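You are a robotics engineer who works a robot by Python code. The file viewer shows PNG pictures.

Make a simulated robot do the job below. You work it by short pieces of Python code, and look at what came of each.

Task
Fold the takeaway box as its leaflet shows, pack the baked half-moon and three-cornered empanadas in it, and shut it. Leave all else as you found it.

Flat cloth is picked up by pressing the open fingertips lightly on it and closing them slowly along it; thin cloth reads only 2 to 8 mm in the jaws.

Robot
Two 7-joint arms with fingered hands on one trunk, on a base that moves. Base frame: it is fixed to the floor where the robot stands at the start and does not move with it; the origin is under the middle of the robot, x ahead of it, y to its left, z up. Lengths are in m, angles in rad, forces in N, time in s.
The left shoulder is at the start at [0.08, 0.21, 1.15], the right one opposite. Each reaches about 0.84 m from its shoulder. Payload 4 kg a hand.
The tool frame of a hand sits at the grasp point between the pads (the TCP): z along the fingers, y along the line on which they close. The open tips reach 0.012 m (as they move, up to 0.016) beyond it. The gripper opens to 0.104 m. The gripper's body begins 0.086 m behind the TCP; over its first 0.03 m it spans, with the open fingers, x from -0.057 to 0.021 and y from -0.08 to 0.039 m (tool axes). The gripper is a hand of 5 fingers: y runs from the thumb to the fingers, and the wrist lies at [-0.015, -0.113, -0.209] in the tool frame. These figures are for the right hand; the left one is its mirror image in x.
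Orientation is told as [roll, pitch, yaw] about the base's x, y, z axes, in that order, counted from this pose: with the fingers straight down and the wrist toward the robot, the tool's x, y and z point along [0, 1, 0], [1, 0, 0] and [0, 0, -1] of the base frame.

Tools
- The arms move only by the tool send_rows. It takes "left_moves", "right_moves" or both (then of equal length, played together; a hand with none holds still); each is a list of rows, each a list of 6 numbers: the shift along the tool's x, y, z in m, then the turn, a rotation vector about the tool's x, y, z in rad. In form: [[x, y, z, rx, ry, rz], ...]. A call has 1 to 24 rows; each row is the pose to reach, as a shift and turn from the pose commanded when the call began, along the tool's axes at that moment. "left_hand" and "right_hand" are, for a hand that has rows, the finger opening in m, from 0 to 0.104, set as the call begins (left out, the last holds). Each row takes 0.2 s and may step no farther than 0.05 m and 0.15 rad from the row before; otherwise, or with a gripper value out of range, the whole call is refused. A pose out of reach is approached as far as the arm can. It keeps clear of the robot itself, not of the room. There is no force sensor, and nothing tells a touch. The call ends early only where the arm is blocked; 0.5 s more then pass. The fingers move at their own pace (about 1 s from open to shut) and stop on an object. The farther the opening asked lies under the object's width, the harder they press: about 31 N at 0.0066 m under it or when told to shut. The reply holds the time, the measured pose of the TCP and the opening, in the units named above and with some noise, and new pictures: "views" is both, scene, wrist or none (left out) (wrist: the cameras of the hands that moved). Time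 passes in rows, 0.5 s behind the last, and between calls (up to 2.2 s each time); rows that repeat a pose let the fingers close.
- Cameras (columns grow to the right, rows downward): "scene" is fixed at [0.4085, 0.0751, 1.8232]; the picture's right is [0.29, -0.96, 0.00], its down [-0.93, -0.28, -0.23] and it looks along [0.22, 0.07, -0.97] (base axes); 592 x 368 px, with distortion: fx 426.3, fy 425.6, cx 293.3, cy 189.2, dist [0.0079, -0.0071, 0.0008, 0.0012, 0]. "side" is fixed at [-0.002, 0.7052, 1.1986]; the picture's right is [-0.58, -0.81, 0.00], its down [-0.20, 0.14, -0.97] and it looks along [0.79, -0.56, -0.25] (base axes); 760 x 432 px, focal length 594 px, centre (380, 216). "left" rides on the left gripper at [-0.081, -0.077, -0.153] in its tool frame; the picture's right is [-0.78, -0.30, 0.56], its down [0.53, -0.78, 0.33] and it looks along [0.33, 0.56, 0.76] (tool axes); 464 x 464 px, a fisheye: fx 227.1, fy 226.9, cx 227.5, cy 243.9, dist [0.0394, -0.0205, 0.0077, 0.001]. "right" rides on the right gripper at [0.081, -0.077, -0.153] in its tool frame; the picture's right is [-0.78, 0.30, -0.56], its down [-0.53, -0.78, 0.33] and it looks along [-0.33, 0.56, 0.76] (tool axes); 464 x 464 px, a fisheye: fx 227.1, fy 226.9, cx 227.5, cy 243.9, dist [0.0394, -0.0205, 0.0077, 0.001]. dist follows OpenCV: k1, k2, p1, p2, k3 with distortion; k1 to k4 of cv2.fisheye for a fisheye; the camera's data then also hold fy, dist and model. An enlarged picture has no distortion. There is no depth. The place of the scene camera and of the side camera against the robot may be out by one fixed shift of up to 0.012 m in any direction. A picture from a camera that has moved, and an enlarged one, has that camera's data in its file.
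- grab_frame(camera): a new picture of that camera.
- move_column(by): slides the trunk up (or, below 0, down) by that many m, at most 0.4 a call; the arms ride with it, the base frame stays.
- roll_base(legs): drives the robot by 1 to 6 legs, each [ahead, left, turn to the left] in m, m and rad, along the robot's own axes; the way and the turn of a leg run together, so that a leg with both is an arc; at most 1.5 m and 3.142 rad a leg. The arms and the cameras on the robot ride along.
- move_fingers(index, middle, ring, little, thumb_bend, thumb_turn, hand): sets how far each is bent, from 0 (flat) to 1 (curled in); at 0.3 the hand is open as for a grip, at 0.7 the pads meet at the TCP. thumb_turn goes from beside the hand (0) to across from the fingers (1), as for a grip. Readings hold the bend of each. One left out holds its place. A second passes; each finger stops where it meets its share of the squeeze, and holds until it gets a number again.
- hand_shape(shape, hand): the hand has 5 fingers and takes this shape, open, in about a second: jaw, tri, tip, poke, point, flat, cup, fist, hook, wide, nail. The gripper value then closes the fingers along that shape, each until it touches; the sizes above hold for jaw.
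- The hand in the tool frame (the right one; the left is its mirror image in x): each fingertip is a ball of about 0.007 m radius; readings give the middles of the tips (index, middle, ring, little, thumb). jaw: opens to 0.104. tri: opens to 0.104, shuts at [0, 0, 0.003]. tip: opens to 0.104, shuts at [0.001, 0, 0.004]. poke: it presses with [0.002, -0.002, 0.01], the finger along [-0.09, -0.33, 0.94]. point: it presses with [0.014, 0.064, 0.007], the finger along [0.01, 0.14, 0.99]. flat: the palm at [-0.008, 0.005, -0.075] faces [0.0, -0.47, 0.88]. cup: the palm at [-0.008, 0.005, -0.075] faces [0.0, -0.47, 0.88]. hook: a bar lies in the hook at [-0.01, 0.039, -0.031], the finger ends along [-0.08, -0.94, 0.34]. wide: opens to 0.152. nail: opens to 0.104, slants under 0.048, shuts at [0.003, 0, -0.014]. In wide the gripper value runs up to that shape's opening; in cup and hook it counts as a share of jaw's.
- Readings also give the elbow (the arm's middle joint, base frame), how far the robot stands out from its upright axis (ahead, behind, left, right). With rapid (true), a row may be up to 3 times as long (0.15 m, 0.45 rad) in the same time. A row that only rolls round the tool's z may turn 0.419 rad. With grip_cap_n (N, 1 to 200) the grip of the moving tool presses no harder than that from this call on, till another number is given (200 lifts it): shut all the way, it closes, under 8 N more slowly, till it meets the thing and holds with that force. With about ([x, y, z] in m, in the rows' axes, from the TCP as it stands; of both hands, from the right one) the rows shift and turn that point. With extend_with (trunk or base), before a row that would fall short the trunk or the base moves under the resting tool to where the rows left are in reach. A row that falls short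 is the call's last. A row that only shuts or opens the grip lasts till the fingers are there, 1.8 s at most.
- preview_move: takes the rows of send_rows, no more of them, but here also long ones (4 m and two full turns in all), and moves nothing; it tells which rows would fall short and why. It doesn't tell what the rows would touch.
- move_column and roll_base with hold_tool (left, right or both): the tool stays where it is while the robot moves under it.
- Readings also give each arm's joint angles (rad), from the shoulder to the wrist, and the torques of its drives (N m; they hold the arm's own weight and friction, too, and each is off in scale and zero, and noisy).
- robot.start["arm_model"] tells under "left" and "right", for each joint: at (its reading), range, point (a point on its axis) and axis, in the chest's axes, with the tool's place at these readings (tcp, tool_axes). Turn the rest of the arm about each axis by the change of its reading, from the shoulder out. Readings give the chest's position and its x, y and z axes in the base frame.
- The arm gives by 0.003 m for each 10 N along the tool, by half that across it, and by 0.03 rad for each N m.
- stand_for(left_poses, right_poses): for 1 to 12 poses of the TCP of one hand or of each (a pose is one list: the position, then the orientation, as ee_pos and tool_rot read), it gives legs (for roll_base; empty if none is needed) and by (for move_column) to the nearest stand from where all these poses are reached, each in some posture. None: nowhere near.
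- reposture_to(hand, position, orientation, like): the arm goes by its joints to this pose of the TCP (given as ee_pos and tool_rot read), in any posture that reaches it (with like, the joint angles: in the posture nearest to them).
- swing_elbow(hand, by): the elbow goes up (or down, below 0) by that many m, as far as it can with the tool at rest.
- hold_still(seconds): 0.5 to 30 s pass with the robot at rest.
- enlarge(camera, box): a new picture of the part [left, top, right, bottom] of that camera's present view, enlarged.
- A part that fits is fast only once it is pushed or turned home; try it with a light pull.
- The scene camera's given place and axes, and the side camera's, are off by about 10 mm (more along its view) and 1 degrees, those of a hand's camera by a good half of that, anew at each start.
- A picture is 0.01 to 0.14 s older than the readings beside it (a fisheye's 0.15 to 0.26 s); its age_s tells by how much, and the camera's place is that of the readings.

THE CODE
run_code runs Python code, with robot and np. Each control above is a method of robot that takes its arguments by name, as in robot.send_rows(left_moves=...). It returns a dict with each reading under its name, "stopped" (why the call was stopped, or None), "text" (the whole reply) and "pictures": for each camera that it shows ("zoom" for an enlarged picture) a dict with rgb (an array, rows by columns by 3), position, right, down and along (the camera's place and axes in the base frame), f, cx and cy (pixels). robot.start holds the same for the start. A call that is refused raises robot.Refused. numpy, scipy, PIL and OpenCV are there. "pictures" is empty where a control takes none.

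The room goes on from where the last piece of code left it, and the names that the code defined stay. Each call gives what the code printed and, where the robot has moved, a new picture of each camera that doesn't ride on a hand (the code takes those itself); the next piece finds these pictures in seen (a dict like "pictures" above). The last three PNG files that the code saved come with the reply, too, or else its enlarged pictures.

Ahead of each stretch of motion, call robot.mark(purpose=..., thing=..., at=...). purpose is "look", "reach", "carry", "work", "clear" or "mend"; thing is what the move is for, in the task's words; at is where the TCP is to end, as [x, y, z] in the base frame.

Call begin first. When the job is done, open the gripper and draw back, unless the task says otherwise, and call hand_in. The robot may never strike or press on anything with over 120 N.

Request:
begin()

```text
The code runs in /workdir/runs/start0.
clock: 0.0
left_ee_pos: [0.5249, 0.1396, 1.0601]
left_tool_rot: [0.002, 0.002, -0.001]
left_width: 0.1039
left_shape: jaw
left_bend: [0.3, 0.3, 0.3, 0.3, 0.3, 0.97]
left_fingertips: [[-0.0062, 0.0583, 0.0032], [0.0109, 0.0596, 0.0033], [0.0282, 0.0596, -0.0003], [0.0428, 0.0568, -0.0186], [0.0006, -0.0589, 0.0016]]
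left_joint angles: [-0.562, 1.138, 0.496, 1.744, -0.62, -2.014, -0.321]
left_joint torques: [-0.59, 11.45, -3.12, 2.28, 0.27, 0.85, -0.03]
left_elbow: [0.2973, 0.0602, 1.0096]
right_ee_pos: [0.408, -0.244, 0.9825]
right_tool_rot: [-0.001, 0.003, 0.0]
right_width: 0.1035
right_shape: jaw
right_bend: [0.3, 0.3, 0.3, 0.3, 0.3, 0.97]
right_fingertips: [[0.0065, 0.0582, 0.0027], [-0.0116, 0.0589, 0.004], [-0.0279, 0.0592, -0.0006], [-0.0434, 0.0572, -0.0187], [-0.0004, -0.0592, 0.0018]]
right_joint angles: [0.944, 0.855, -0.798, 2.253, 0.733, -2.012, 0.487]
right_joint torques: [0.1, 7.84, 2.49, 1.13, -0.45, 0.9, -0.09]
right_elbow: [0.1967, -0.3954, 0.9431]
trunk travel left (down, up): [-0.525, 0.315]
robot x, y, heading: [-0.0041, -0.0004, 0.003]
stands out: [0.602, 0.27, 0.298, 0.468]
chest position: [0.0023, -0.0012, 1.1505]
chest axes: [[1.0, 0.0, -0.0025], [0.0, 1.0, 0.0009], [0.0025, -0.0009, 1.0]]
at 0 s; pictures: scene, side
```

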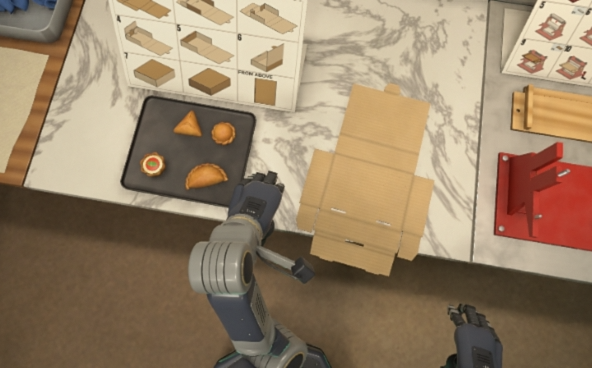

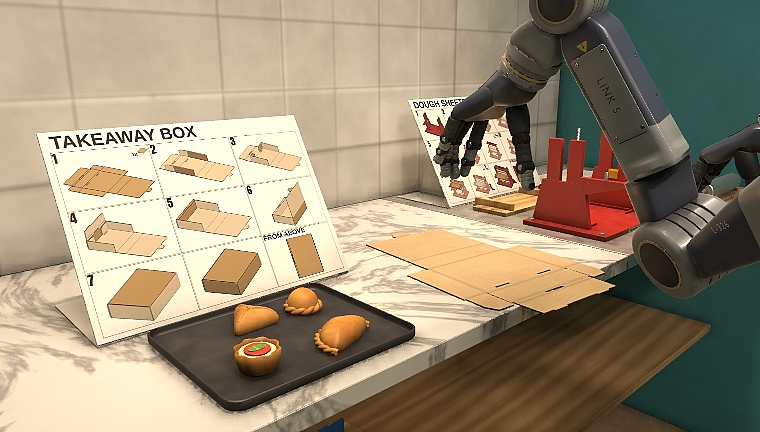

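```python
from PIL import Image
def save(p,name):
    Image.fromarray(np.asarray(p['rgb']).astype(np.uint8)).save(name)
r=robot.enlarge(camera='side',box=[30,105,210,235]); save(r['pictures']['zoom'],'a.png'); print(r['text'], r['pictures']['zoom']['rgb'].shape)
r=robot.enlarge(camera='side',box=[170,105,350,235]); save(r['pictures']['zoom'],'b.png')
r=robot.enlarge(camera='side',box=[70,200,350,350]); save(r['pictures']['zoom'],'c.png')
print(robot.start.keys())
print(robot.start['arm_model'])
```

```text
3.32 times; it has an f, cx and cy of its own (432, 760, 3)
dict_keys(['stopped', 'text', 'clock', 'left_ee_pos', 'left_tool_rot', 'left_width', 'left_shape', 'left_bend', 'left_fingertips', 'left_joint angles', 'left_joint torques', 'left_elbow', 'right_ee_pos', 'right_tool_rot', 'right_width', 'right_shape', 'right_bend', 'right_fingertips', 'right_joint angles', 'right_joint torques', 'right_elbow', 'trunk travel left (down, up)', 'robot x, y, heading', 'stands out', 'chest position', 'chest axes', 'pictures', 'arm_model'])
{'left': {'at': [-0.56235, 1.13708, 0.49515, 1.74411, -0.62029, -2.01428, -0.32132], 'range': [[-1.8675, 1.8675], [-1.15192, 2.16421], [-2.56563, 2.56563], [0.03491, 2.56563], [-2.86234, 2.86234], [-2.00713, 2.00713], [-3.00197, 3.00197]], 'point': [[0.077, 0.2111, 0.0701], [0.0771, 0.2111, 0.0001], [0.1463, 0.1675, -0.0375], [0.2965, 0.0617, -0.1413], [0.32, 0.098, -0.0532], [0.4063, 0.1563, 0.1222], [0.4486, 0.1563, 0.0664]], 'axis': [[-0.0025, 0.0009, 1.0], [-0.5332, -0.846, -0.0006], [-0.7687, 0.4842, 0.4179], [-0.3013, -0.8505, 0.4312], [-0.4231, -0.286, -0.8598], [0.2515, -0.9487, 0.1918], [-0.6047, 0.0007, 0.7964]], 'slides': [False, False, False, False, False, False, False], 'tcp': [0.5205, 0.1411, -0.0866], 'tool_axes': [[0.0, 1.0, -0.0008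], [1.0, 0.0, 0.0037], [0.0037, -0.0008, -1.0]]}, 'right': {'at': [0.94352, 0.85451, -0.79779, 2.25357, 0.73374, -2.01324, 0.4873], 'range': [[-1.8675, 1.8675], [-1.15192, 2.16421], [-2.56563, 2.56563], [0.03491, 2.56563], [-2.86234, 2.86234], [-2.00713, 2.00713], [-3.00197, 3.00197]], 'point': [[0.077, -0.2089, 0.0705], [0.0771, -0.2089, 0.0005], [0.1171, -0.264, -0.0585], [0.1935, -0.3933, -0.2066], [0.2121, -0.3437, -0.124], [0.289, -0.2572, 0.044], [0.3314, -0.2573, -0.0118]], 'axis': [[0.0025, -0.0009, -1.0], [-0.8096, -0.587, -0.0015], [0.4444, -0.6113, -0.6549], [-0.2908, -0.7899, 0.5399], [0.377, 0.4241, 0.8234], [0.3728, -0.8833, 0.2842], [0.6048, -0.0009, -0.7964]], 'slides': [False, False, False, False, False, False, False], 'tcp': [0.4033, -0.2425, -0.1649], 'tool_axes': [[0.0001, 1.0, -0.0011], [1.0, -0.0001, 0.0038], [0.0038, -0.0011, -1.0]]}}
at 0 s; pictures: a.png, b.png, c.png
```

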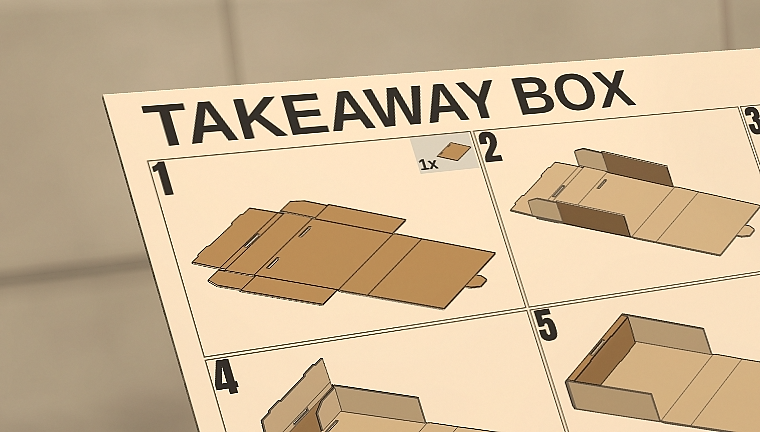

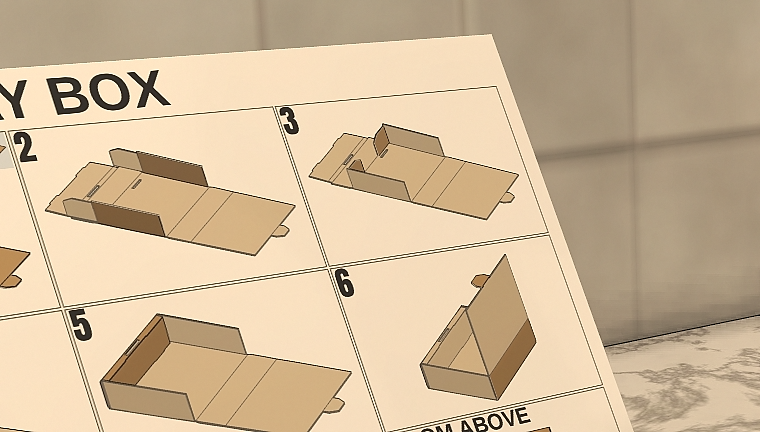

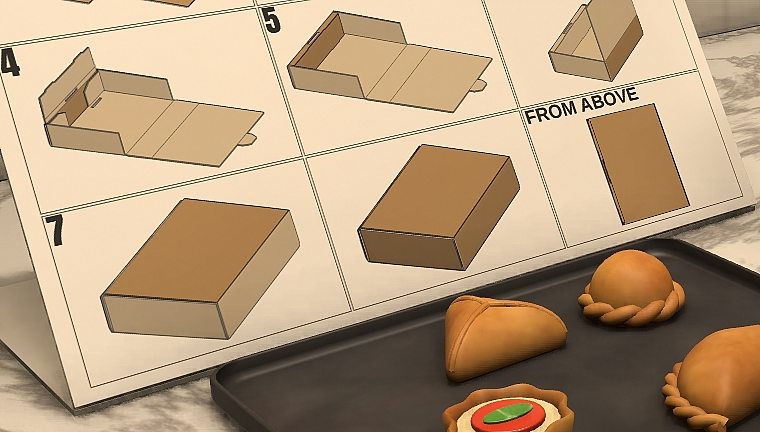

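```python
def zoom(cam,box,name):
    r=robot.enlarge(camera=cam,box=box); p=r['pictures']['zoom']; save(p,name); return p
zoom('side',[55,150,165,212],'a.png')
zoom('side',[70,200,180,262],'b.png')
zoom('side',[160,190,270,252],'c.png')
```

```text
at 0 s; pictures: a.png, b.png, c.png
```

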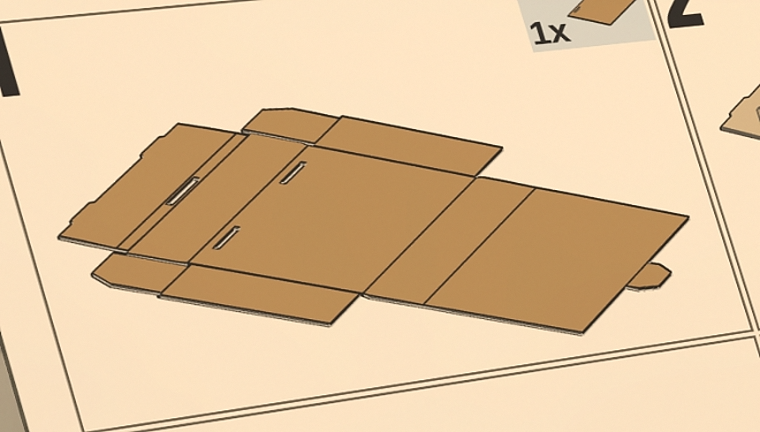

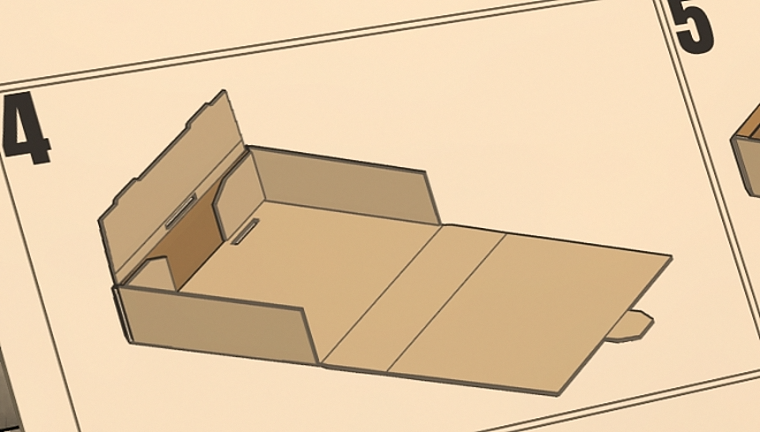

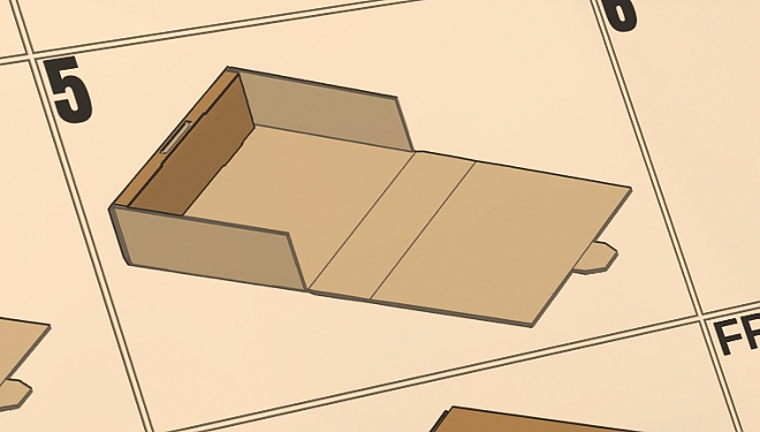

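```python
Z1=zoom('scene',[270,70,470,290],'a.png')
Z2=zoom('side',[355,205,635,335],'b.png')
Z3=zoom('scene',[285,180,445,285],'c.png')
for Z in (Z1,Z2,Z3): print({k:v for k,v in Z.items() if k!='rgb'},Z['rgb'].shape)
print({k:v for k,v in robot.start['pictures']['scene'].items() if k!='rgb'})
print({k:v for k,v in robot.start['pictures']['side'].items() if k!='rgb'})
```

```text
{'position': array([0.4085, 0.0751, 1.8232]), 'right': array([ 0.2858, -0.9583,  0.    ]), 'down': array([-0.9331, -0.2783, -0.2279]), 'along': array([ 0.2184,  0.0651, -0.9737]), 'f': 722.2, 'cx': 166.4, 'cy': 202.2, 'age_s': 0.041} (373, 592, 3)
{'position': array([-0.002 ,  0.7052,  1.1986]), 'right': array([-0.5821, -0.8131,  0.    ]), 'down': array([-0.2013,  0.1441, -0.9689]), 'along': array([ 0.7878, -0.564 , -0.2475]), 'f': 1610.8, 'cx': 67.9, 'cy': 69.4, 'age_s': 0.041} (432, 760, 3)
{'position': array([0.4085, 0.0751, 1.8232]), 'right': array([ 0.2858, -0.9583,  0.    ]), 'down': array([-0.9331, -0.2783, -0.2279]), 'along': array([ 0.2184,  0.0651, -0.9737]), 'f': 1513.9, 'cx': 41.9, 'cy': 32.6, 'age_s': 0.041} (373, 592, 3)
{'position': array([0.4085, 0.0751, 1.8232]), 'right': array([ 0.2858, -0.9583,  0.    ]), 'down': array([-0.9331, -0.2783, -0.2279]), 'along': array([ 0.2184,  0.0651, -0.9737]), 'f': 426.3, 'cx': 293.3, 'cy': 189.2, 'fy': 425.6, 'dist': array([ 0.0079, -0.0071,  0.0008,  0.0012,  0.    ]), 'model': 'radial', 'age_s': 0.041}
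{'position': array([-0.002 ,  0.7052,  1.1986]), 'right': array([-0.5821, -0.8131,  0.    ]), 'down': array([-0.2013,  0.1441, -0.9689]), 'along': array([ 0.7878, -0.564 , -0.2475]), 'f': 593.5, 'cx': 380.0, 'cy': 216.0, 'age_s': 0.041}
at 0 s; pictures: a.png, b.png, c.png
```

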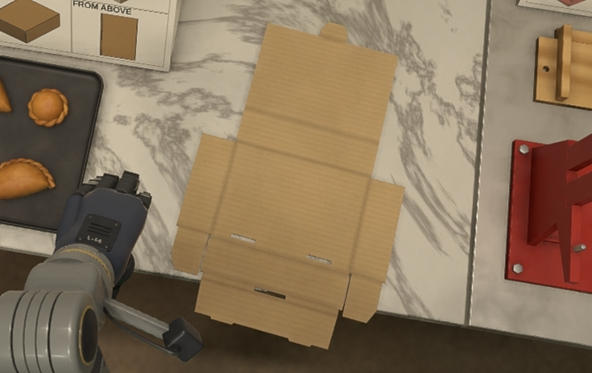

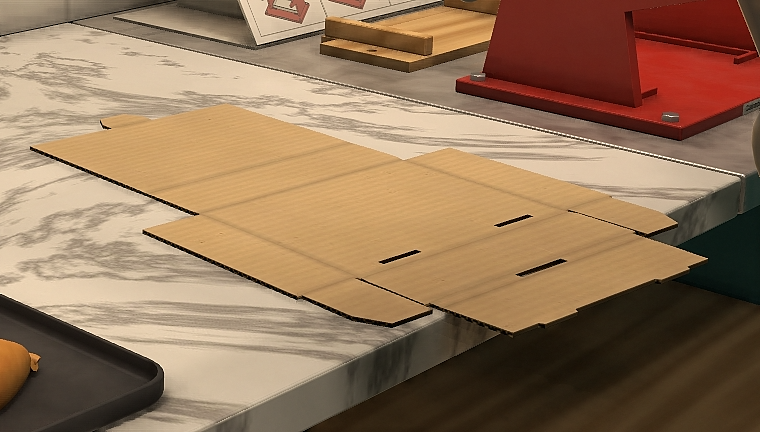

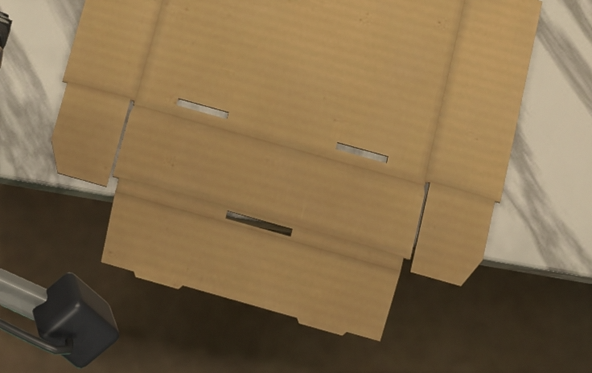

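```python
import cv2
def ray(p,uv):
    u,v=uv; fy=p.get('fy',p['f'])
    m=p.get('model')
    if m is None: x=(u-p['cx'])/p['f']; y=(v-p['cy'])/fy
    else:
        K=np.array([[p['f'],0,p['cx']],[0,fy,p['cy']],[0,0,1.]])
        pt=np.array([[[u,v]]],float)
        if 'fish' in m: x,y=cv2.fisheye.undistortPoints(pt,K,np.array(p['dist'],float))[0,0]
        else: x,y=cv2.undistortPoints(pt,K,np.array(p['dist'],float))[0,0]
    d=x*np.array(p['right'])+y*np.array(p['down'])+np.array(p['along'])
    return np.array(p['position'],float),d/np.linalg.norm(d)
def onz(p,uv,z):
    o,d=ray(p,uv); return o+d*(z-o[2])/d[2]
def tri(*obs):
    A=np.zeros((3,3));b=np.zeros(3);rs=[]
    for p,uv in obs:
        o,d=ray(p,uv);M=np.eye(3)-np.outer(d,d);A+=M;b+=M@o;rs.append((o,M))
    X=np.linalg.solve(A,b)
    return X,[float(np.linalg.norm(M@(X-o))) for o,M in rs]
def proj(p,X):
    X=np.atleast_2d(X)-np.array(p['position'])
    c=np.stack([X@np.array(p['right']),X@np.array(p['down']),X@np.array(p['along'])],1)
    fy=p.get('fy',p['f']);m=p.get('model')
    K=np.array([[p['f'],0,p['cx']],[0,fy,p['cy']],[0,0,1.]])
    if m is None: return np.stack([p['f']*c[:,0]/c[:,2]+p['cx'],fy*c[:,1]/c[:,2]+p['cy']],1)
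    if 'fish' in m: return cv2.fisheye.projectPoints(c[None],np.zeros(3),np.zeros(3),K,np.array(p['dist'],float))[0][0]
    return cv2.projectPoints(c,np.zeros(3),np.zeros(3),K,np.array(p['dist'],float))[0][:,0]
np.set_printoptions(precision=4,suppress=True)
pl=robot.grab_frame(camera='left')['pictures']['left']; save(pl,'a.png')
pr=robot.grab_frame(camera='right')['pictures']['right']; save(pr,'b.png')
print({k:v for k,v in pl.items() if k!='rgb'})
pts={'lidL':((268,23),(30,148)),'lidR':((397,57),(222,103)),'swLb':((202,133),(143,231)),'swRb':((404,186),(448,149)),'inL':((195,311),(512,332)),'inR':((329,348),(707,259)),'slotLa':((231,236),(380,262)),'slotRb':((331,262),(532,215))}
for k,(a,b) in pts.items(): print(k,tri((Z1,a),(Z2,b)))
```

```text
{'position': array([0.451 , 0.0584, 1.2133]), 'right': array([-0.2985, -0.7755, -0.5565]), 'down': array([-0.7759,  0.5366, -0.3315]), 'along': array([ 0.5557,  0.3328, -0.7619]), 'f': 227.1, 'cx': 227.5, 'cy': 243.9, 'fy': 226.9, 'dist': array([ 0.0394, -0.0205,  0.0077,  0.001 ]), 'model': 'fisheye', 'age_s': 0.223}
lidL (array([0.927 , 0.0743, 0.8528]), [0.0001675023156049036, 0.00016750231560503745])
lidR (array([ 0.9299, -0.1162,  0.8545]), [0.002787477232905333, 0.00278747723290529])
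swLb (array([0.7357, 0.1202, 0.8553]), [0.00020651819936240228, 0.00020651819936243866])
swRb (array([ 0.7431, -0.1681,  0.8543]), [0.0014338351955482365, 0.0014338351955483337])
inL (array([0.4955, 0.0621, 0.8581]), [0.0019819589959409038, 0.0019819589959406613])
inR (array([ 0.5003, -0.1195,  0.8564]), [0.002792060750071763, 0.002792060750071824])
slotLa (array([0.6067, 0.0435, 0.8576]), [0.0021664956654953104, 0.0021664956654953715])
slotRb (array([ 0.6103, -0.0958,  0.857 ]), [0.0012967595299527236, 0.001296759529952733])
at 0 s; pictures: a.png, b.png
```

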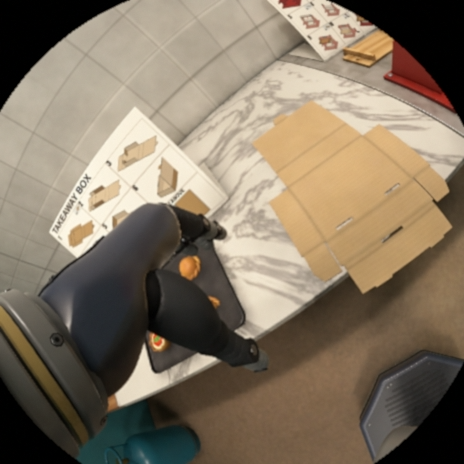

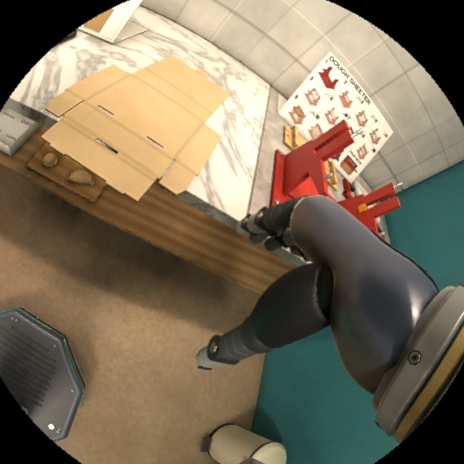

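```python
ZS=zoom('right',[0,90,140,230],'a.png')
ZT=zoom('scene',[110,85,270,215],'b.png')
ZT2=zoom('side',[190,270,420,400],'c.png')
```

```text
at 0 s; pictures: a.png, b.png, c.png
```

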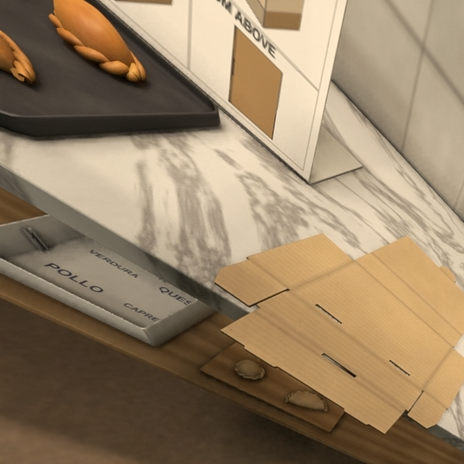

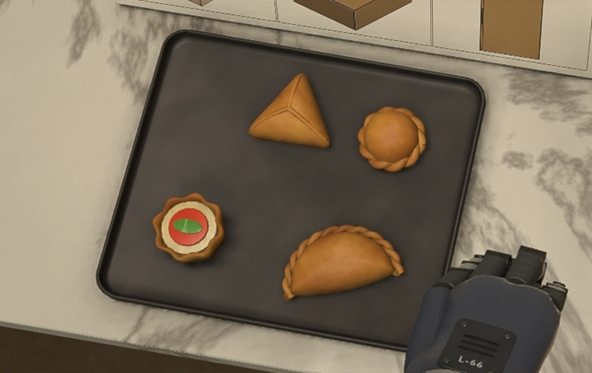

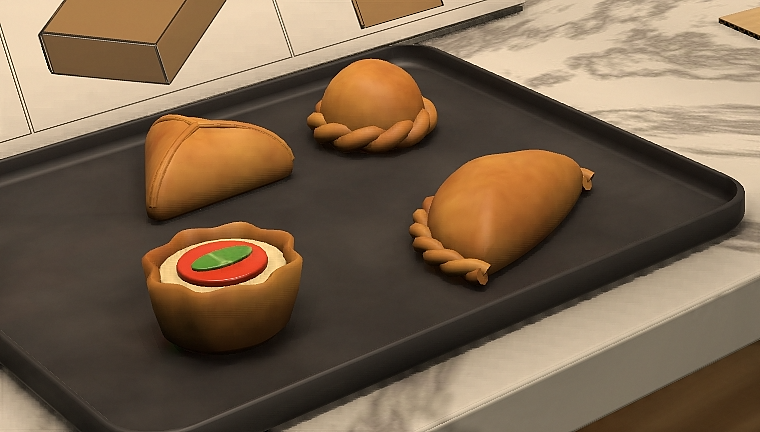

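```python
from PIL import ImageDraw
def rect(p,z,x0,x1,y0,y1,s=2000,grid=0.02,name=None):
    W=int((y1-y0)*s);H=int((x1-x0)*s)
    yy,xx=np.meshgrid(y1-np.arange(W)/s,x1-np.arange(H)/s)
    X=np.stack([xx.ravel(),yy.ravel(),np.full(xx.size,z)],1)
    uv=proj(p,X).astype(np.float32).reshape(H,W,2)
    im=cv2.remap(np.asarray(p['rgb']).astype(np.uint8),uv[...,0],uv[...,1],cv2.INTER_CUBIC)
    I=Image.fromarray(im);d=ImageDraw.Draw(I)
    if grid:
        for x in np.arange(np.ceil(x0/grid)*grid,x1,grid):
            r=(x1-x)*s; d.line([(0,r),(10,r)],fill=(255,0,0)); d.text((12,r-5),'%.2f'%x,fill=(255,0,0))
            for y in np.arange(np.ceil(y0/grid)*grid,y1,grid):
                c=(y1-y)*s; d.point([(c,r),(c+1,r),(c,r+1),(c-1,r),(c,r-1)],fill=(0,0,255))
        for y in np.arange(np.ceil(y0/grid)*grid,y1,grid):
            c=(y1-y)*s; d.line([(c,0),(c,10)],fill=(255,0,0)); d.text((c-14,12),'%.2f'%y,fill=(255,0,0))
    if name: I.save(name)
    return I
S1=robot.enlarge(camera='scene',box=[285,170,445,285])['pictures']['zoom']
S2=robot.enlarge(camera='scene',box=[295,75,455,190])['pictures']['zoom']
rect(S1,0.855,0.47,0.70,-0.20,0.15,s=3000,name='a.png')
rect(S2,0.855,0.70,0.98,-0.20,0.15,s=3000,name='b.png')
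rect(Z2,0.855,0.47,0.98,-0.20,0.15,s=2000,name='c.png');
```

```text
at 0 s; pictures: a.png, b.png, c.png
```

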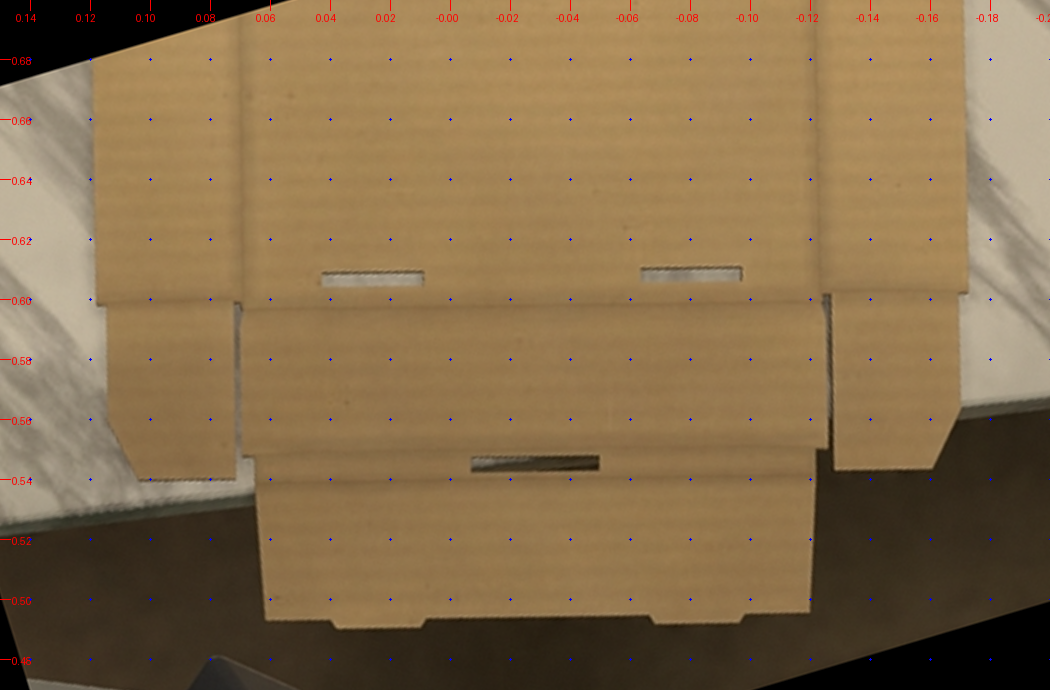

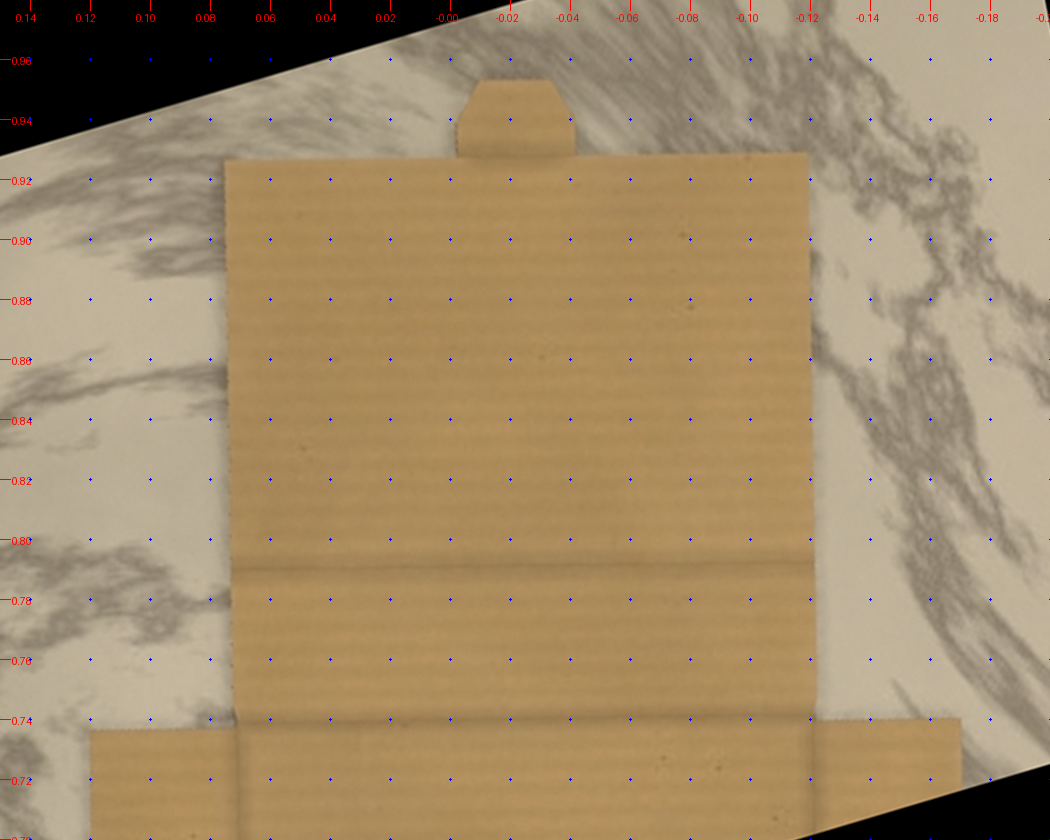

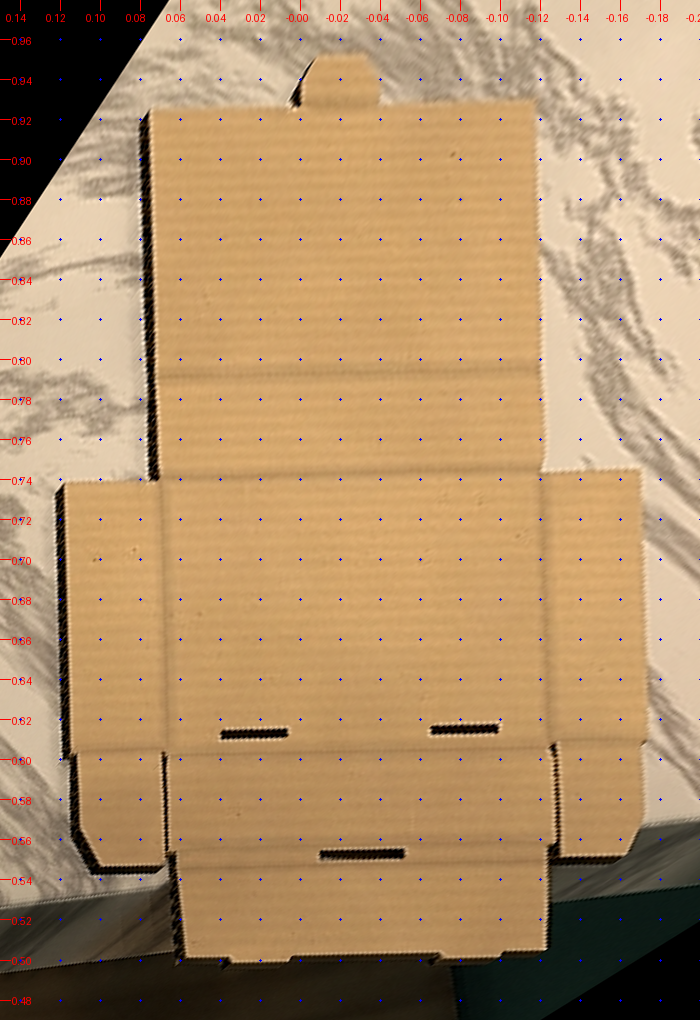

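```python
zoom('side',[400,255,527,327],'a.png')
zoom('side',[405,110,532,182],'b.png')
zoom('right',[175,310,265,400],'c.png');
```

```text
at 0 s; pictures: a.png, b.png, c.png
```

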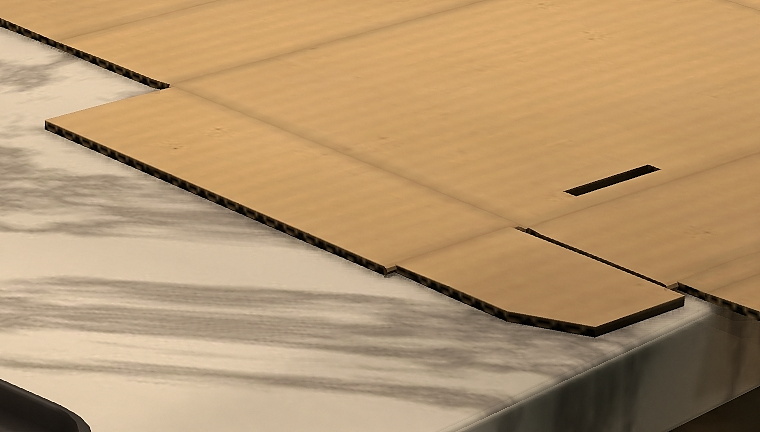

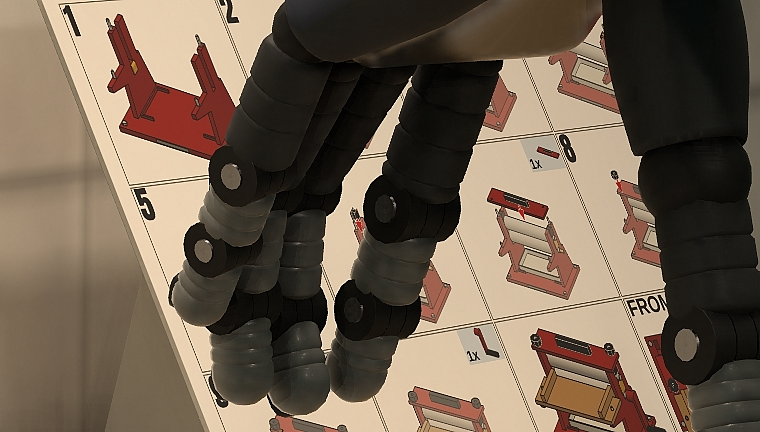

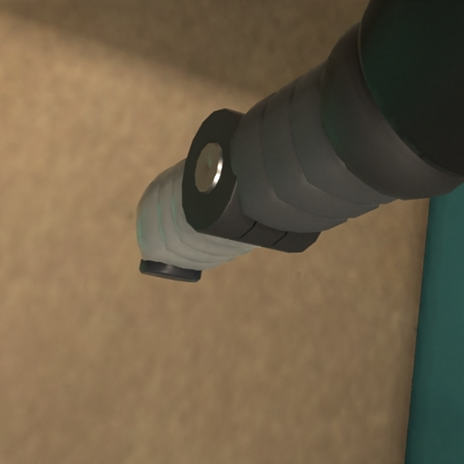

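```python
HL=robot.enlarge(camera='left',box=[245,90,460,305])['pictures']['zoom']
HR=robot.enlarge(camera='right',box=[35,35,240,215])['pictures']['zoom']
rect(HL,0.855,0.47,0.98,-0.20,0.15,s=2000,name='a.png')
rect(HR,0.855,0.47,0.98,-0.20,0.15,s=2000,name='b.png')
rect(Z1,0.855,0.47,0.98,-0.20,0.15,s=2000,name='c.png');
```

```text
at 0 s; pictures: a.png, b.png, c.png
```

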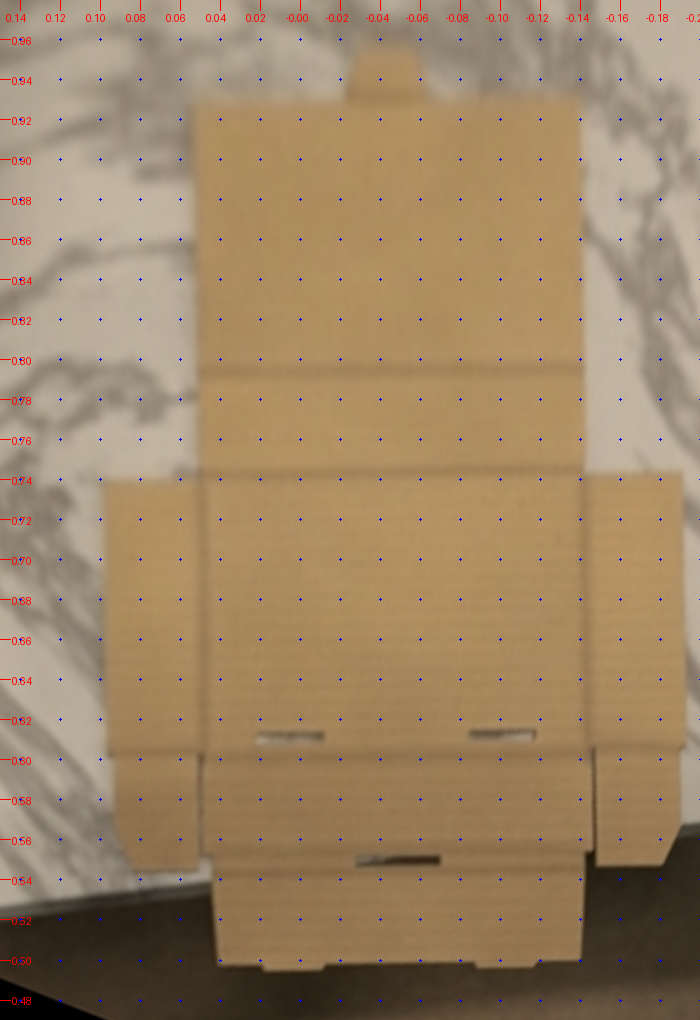

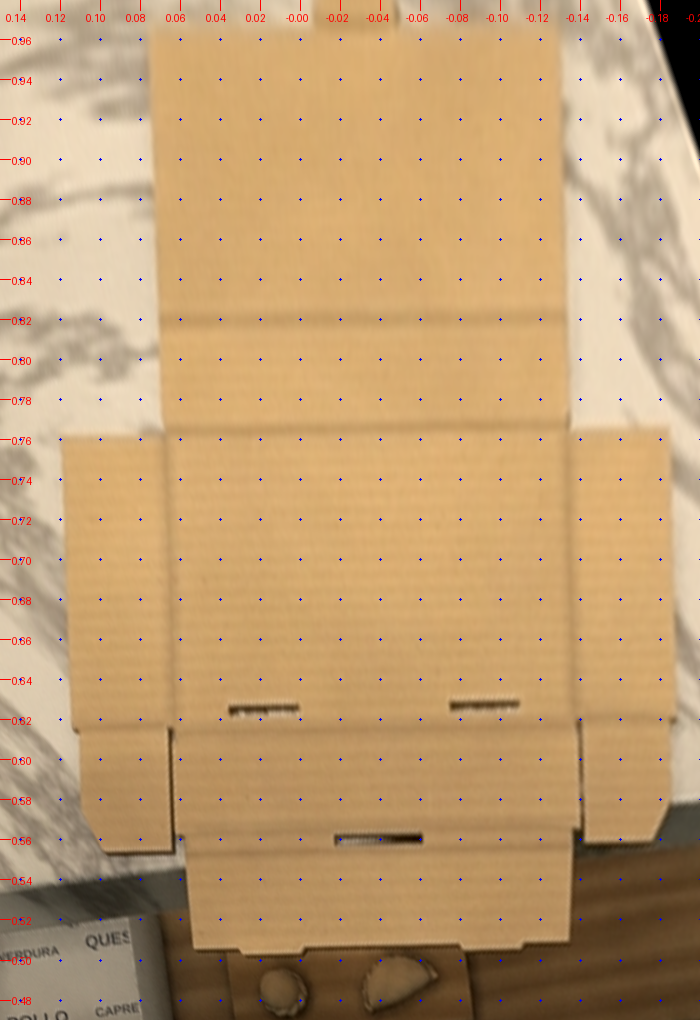

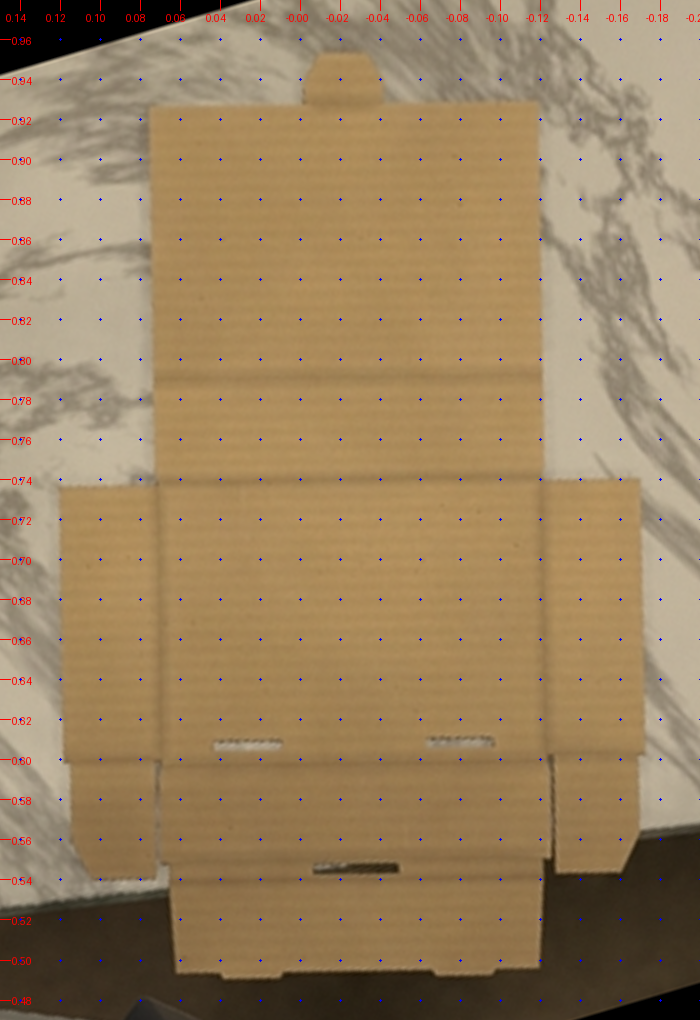

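```python
from scipy.spatial.transform import Rotation as Rot, Slerp
R0=np.array([[0,1,0],[1,0,0],[0,0,-1.]]).T
def Rm(rpy): return Rot.from_euler('xyz',rpy).as_matrix()@R0
def rpy_of(R): return Rot.from_matrix(R@R0.T).as_euler('xyz')
def tips(r,h): return np.array(r[h+'_ee_pos'])+np.array(r[h+'_fingertips'])@Rm(r[h+'_tool_rot']).T
st=robot.start
def overlay(p,X,rad=0.007,lines=None,up=1):
    I=Image.fromarray(np.asarray(p['rgb']).astype(np.uint8))
    if up!=1: I=I.resize((I.width*up,I.height*up),Image.BICUBIC)
    d=ImageDraw.Draw(I)
    if X is not None:
      for x in np.atleast_2d(X):
        u,v=(proj(p,x)[0]+.5)*up-.5; dep=(x-p['position'])@p['along']
        if dep<=0: continue
        rr=rad*p['f']/dep*up
        d.ellipse([u-rr,v-rr,u+rr,v+rr],outline=(0,255,0)); d.point([(u,v)],fill=(255,0,0))
    for L in (lines or []):
        uv=(proj(p,np.array(L))+.5)*up-.5; d.line([tuple(q) for q in uv],fill=(0,255,255))
    return I
def sheet(ims,name,cols=2):
    w=max(i.width for i in ims);h=max(i.height for i in ims);rows=(len(ims)+cols-1)//cols
    S=Image.new('RGB',(w*cols,h*rows))
    for k,i in enumerate(ims): S.paste(i,((k%cols)*w,(k//cols)*h))
    S.save(name)
def Zm(cam,box): return robot.enlarge(camera=cam,box=[int(round(b)) for b in box])['pictures']['zoom']
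TL=tips(st,'left');TR=tips(st,'right')
F1=Zm('side',[410,120,537,192]); F2=Zm('scene',[425,290,525,352]); F3=Zm('scene',[215,160,315,222]); F0=Zm('side',[470,140,597,212])
sheet([overlay(F1,TL),overlay(F0,TL),overlay(F2,TR),overlay(F3,TL)],'a.png')
G1=Zm('left',[175,185,265,275]);G2=Zm('left',[210,310,300,400]);G3=Zm('right',[215,185,305,275]);G4=Zm('right',[165,310,255,400])
sheet([overlay(G1,TL),overlay(G2,TL),overlay(G3,TR),overlay(G4,TR)],'b.png')
for p,T in ((F1,TL),(F0,TL),(F2,TR),(F3,TL),(G1,TL),(G2,TL),(G3,TR),(G4,TR)): print(proj(p,T).round(0).tolist())
```

```text
[[360.0, 303.0], [301.0, 310.0], [245.0, 302.0], [207.0, 228.0], [740.0, 378.0]]
[[1.0, 183.0], [-58.0, 190.0], [-114.0, 182.0], [-152.0, 108.0], [381.0, 259.0]]
[[204.0, 107.0], [259.0, 121.0], [315.0, 136.0], [388.0, 160.0], [152.0, 490.0]]
[[445.0, 161.0], [393.0, 142.0], [340.0, 124.0], [289.0, 104.0], [311.0, 515.0]]
[[217.0, 250.0], [150.0, 293.0], [74.0, 334.0], [-44.0, 355.0], [405.0, 922.0]]
[[62.0, -299.0], [11.0, -267.0], [-46.0, -236.0], [-136.0, -220.0], [205.0, 211.0]]
[[112.0, 239.0], [178.0, 289.0], [252.0, 323.0], [371.0, 343.0], [-75.0, 898.0]]
[[354.0, -314.0], [406.0, -275.0], [464.0, -248.0], [558.0, -233.0], [206.0, 205.0]]
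at 0 s; pictures: a.png, b.png
```

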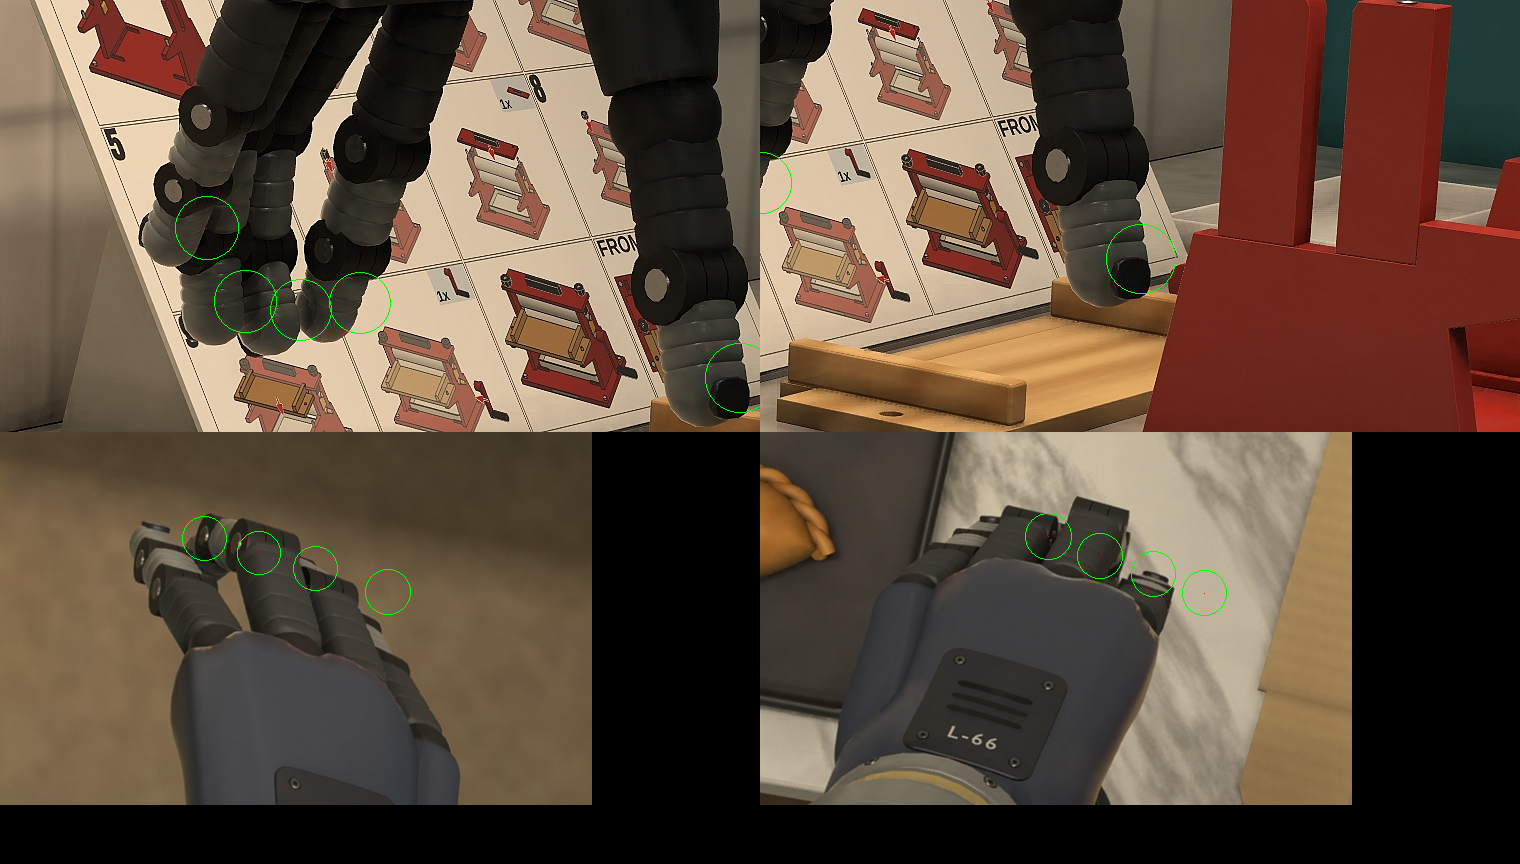

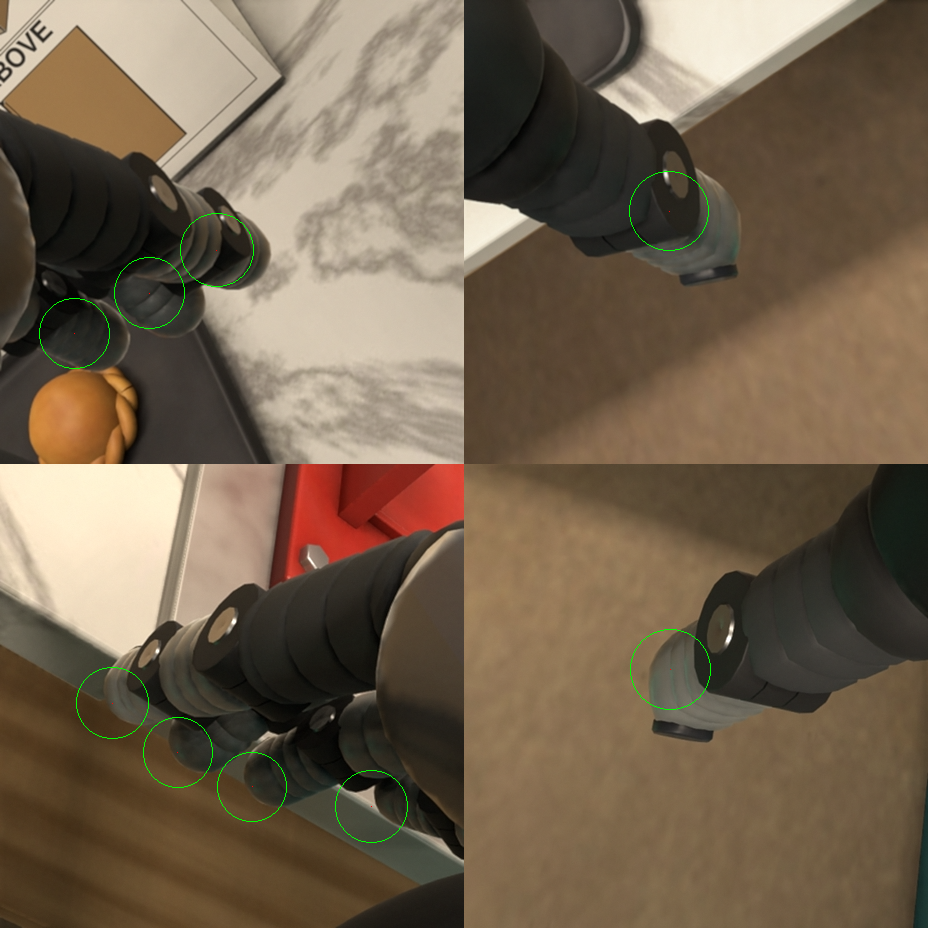

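```python
from scipy.optimize import least_squares
def rp(c,r,s=2000,x1=0.98): return np.array([x1-r/s,0.15-c/s,0.855])
FE={'left':(HL,dict(lidL=(194,103),lidR=(581,98),swLb=(104,481),swRb=(683,472),swLf=(108,755),swRf=(686,748),eLi=(198,870),eRi=(597,866),eRo=(664,865),eLo=(131,871),inL=(218,965),inR=(581,960),sL=(290,737),sR=(502,734),sT=(398,860))),
'right':(HR,dict(lidL=(149,30),lidR=(560,27),swLb=(61,437),swRb=(669,427),swLf=(73,730),swRf=(676,720),eLi=(172,852),eRi=(584,843),eLo=(105,852),eRo=(654,842),inL=(193,947),inR=(570,941),sL=(264,710),sR=(484,705),sT=(378,839))),
'side':(Z2,dict(lidL=(152,109),lidR=(536,101),swLb=(65,483),swRb=(641,469),swLf=(71,753),swRf=(646,742),eLi=(163,866),eRi=(562,857),eLo=(100,866),eRo=(622,856),inL=(186,956),inR=(547,950),sL=(254,733),sR=(464,729),sT=(362,854)))}
OBS=[] # cam, pic, uv, name or 3d, sigma(m)
for c,(p,d) in FE.items():
    for k,q in d.items(): OBS.append((c,p,proj(p,rp(*q))[0],k,0.0006))
for k,q in dict(swLf=(96,305),swRf=(968,293),eLi=(236,480),eRi=(835,470),eLo=(139,481),eRo=(933,468),inL=(265,620),inR=(810,612),sL=(372,279),sR=(691,274),sT=(535,463)).items(): OBS.append(('scene',S1,proj(S1,rp(*q,3000,0.70))[0],k,0.0006))
for k,q in dict(lidL=(225,160),lidR=(808,153),swLb=(90,730),swRb=(961,718)).items(): OBS.append(('scene',S2,proj(S2,rp(*q,3000,0.98))[0],k,0.0006))
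for c,p,uv,X in [('side',F1,(330,311),TL[0]),('side',F1,(270,323),TL[1]),('side',F1,(213,315),TL[2]),('side',F1,(173,236),TL[3]),('side',F0,(344,268),TL[4]),('scene',F2,(151,109),TR[0]),('scene',F3,(392,162),TL[0]),
 ('left',G1,(234,255),TL[0]),('left',G1,(170,300),TL[1]),('left',G1,(95,337),TL[2]),('left',G2,(235,226),TL[4]),('right',G3,(139,224),TR[0]),('right',G3,(204,271),TR[1]),('right',G3,(279,304),TR[2]),('right',G4,(226,222),TR[4])]:
    OBS.append((c,p,np.array(uv,float),X,0.001))
CAMS=['scene','side','left','right']
def corr(p,e):
    B=np.stack([p['right'],p['down'],p['along']],1).astype(float)
    q=dict(p); q['position']=np.array(p['position'])+B@e[:3]
    B2=B@Rot.from_rotvec(e[3:]).as_matrix(); q['right'],q['down'],q['along']=B2.T; return q
names=list(FE['left'][1].keys())
def solve(extra=None):
    def res(v):
        E={c:v[6*i:6*i+6] for i,c in enumerate(CAMS)}; z=v[24]; P={k:np.r_[v[25+2*i:27+2*i],z] for i,k in enumerate(names)}
        out=[]
        for c,p,uv,k,s in OBS:
            X=P[k] if isinstance(k,str) else k
            q=corr(p,E[c]); o,d=ray(q,uv); out+=list(np.cross(d,X-o)/s)
        for c in CAMS:
            sp,sr=(0.011,0.012) if c in('scene','side') else (0.004,0.007)
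            out+=list(E[c][:3]/sp)+list(E[c][3:]/sr)
        if extra: out+=extra(z,P)
        return np.array(out)
    v0=np.r_[np.zeros(24),0.855,np.concatenate([rp(*FE['side'][1][k])[:2] for k in names])]
    s=least_squares(res,v0); v=s.x; C=np.linalg.inv(s.jac.T@s.jac)
    E={c:v[6*i:6*i+6] for i,c in enumerate(CAMS)}
    P={k:np.r_[v[25+2*i:27+2*i],v[24]] for i,k in enumerate(names)}
    print('cost',s.cost,'z',v[24],'sd',np.sqrt(np.diag(C))[24:27]); return E,P
E,P=solve()
for c in CAMS: print(c,E[c])
for k in P: print(k,P[k])
```

```text
cost 26.645859194829804 z 0.8526339646327925 sd [0.0008 0.002  0.001 ]
scene [ 0.0099  0.0043  0.0023  0.0076  0.0086 -0.0007]
side [ 0.0049 -0.0008 -0.0053  0.0022  0.0017  0.0038]
left [-0.0029 -0.0006  0.0027  0.0003 -0.0053 -0.0009]
right [-0.0048 -0.0002  0.0068 -0.0155  0.002   0.0008]
lidL [0.9374 0.0581 0.8526]
lidR [ 0.94   -0.1374  0.8526]
swLb [0.746  0.1033 0.8526]
swRb [ 0.7504 -0.1881  0.8526]
swLf [0.6074 0.1012 0.8526]
swRf [ 0.6112 -0.1899  0.8526]
eLi [0.5492 0.055  0.8526]
eRi [ 0.5519 -0.1452  0.8526]
eRo [ 0.5528 -0.1783  0.8526]
eLo [0.5489 0.0878 0.8526]
inL [0.5023 0.0451 0.8526]
inR [ 0.5046 -0.1372  0.8526]
sL [0.6164 0.0092 0.8526]
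sR [ 0.618  -0.0973  0.8526]
sT [ 0.5545 -0.0451  0.8526]
at 0 s; pictures: none, as the robot has not moved
```

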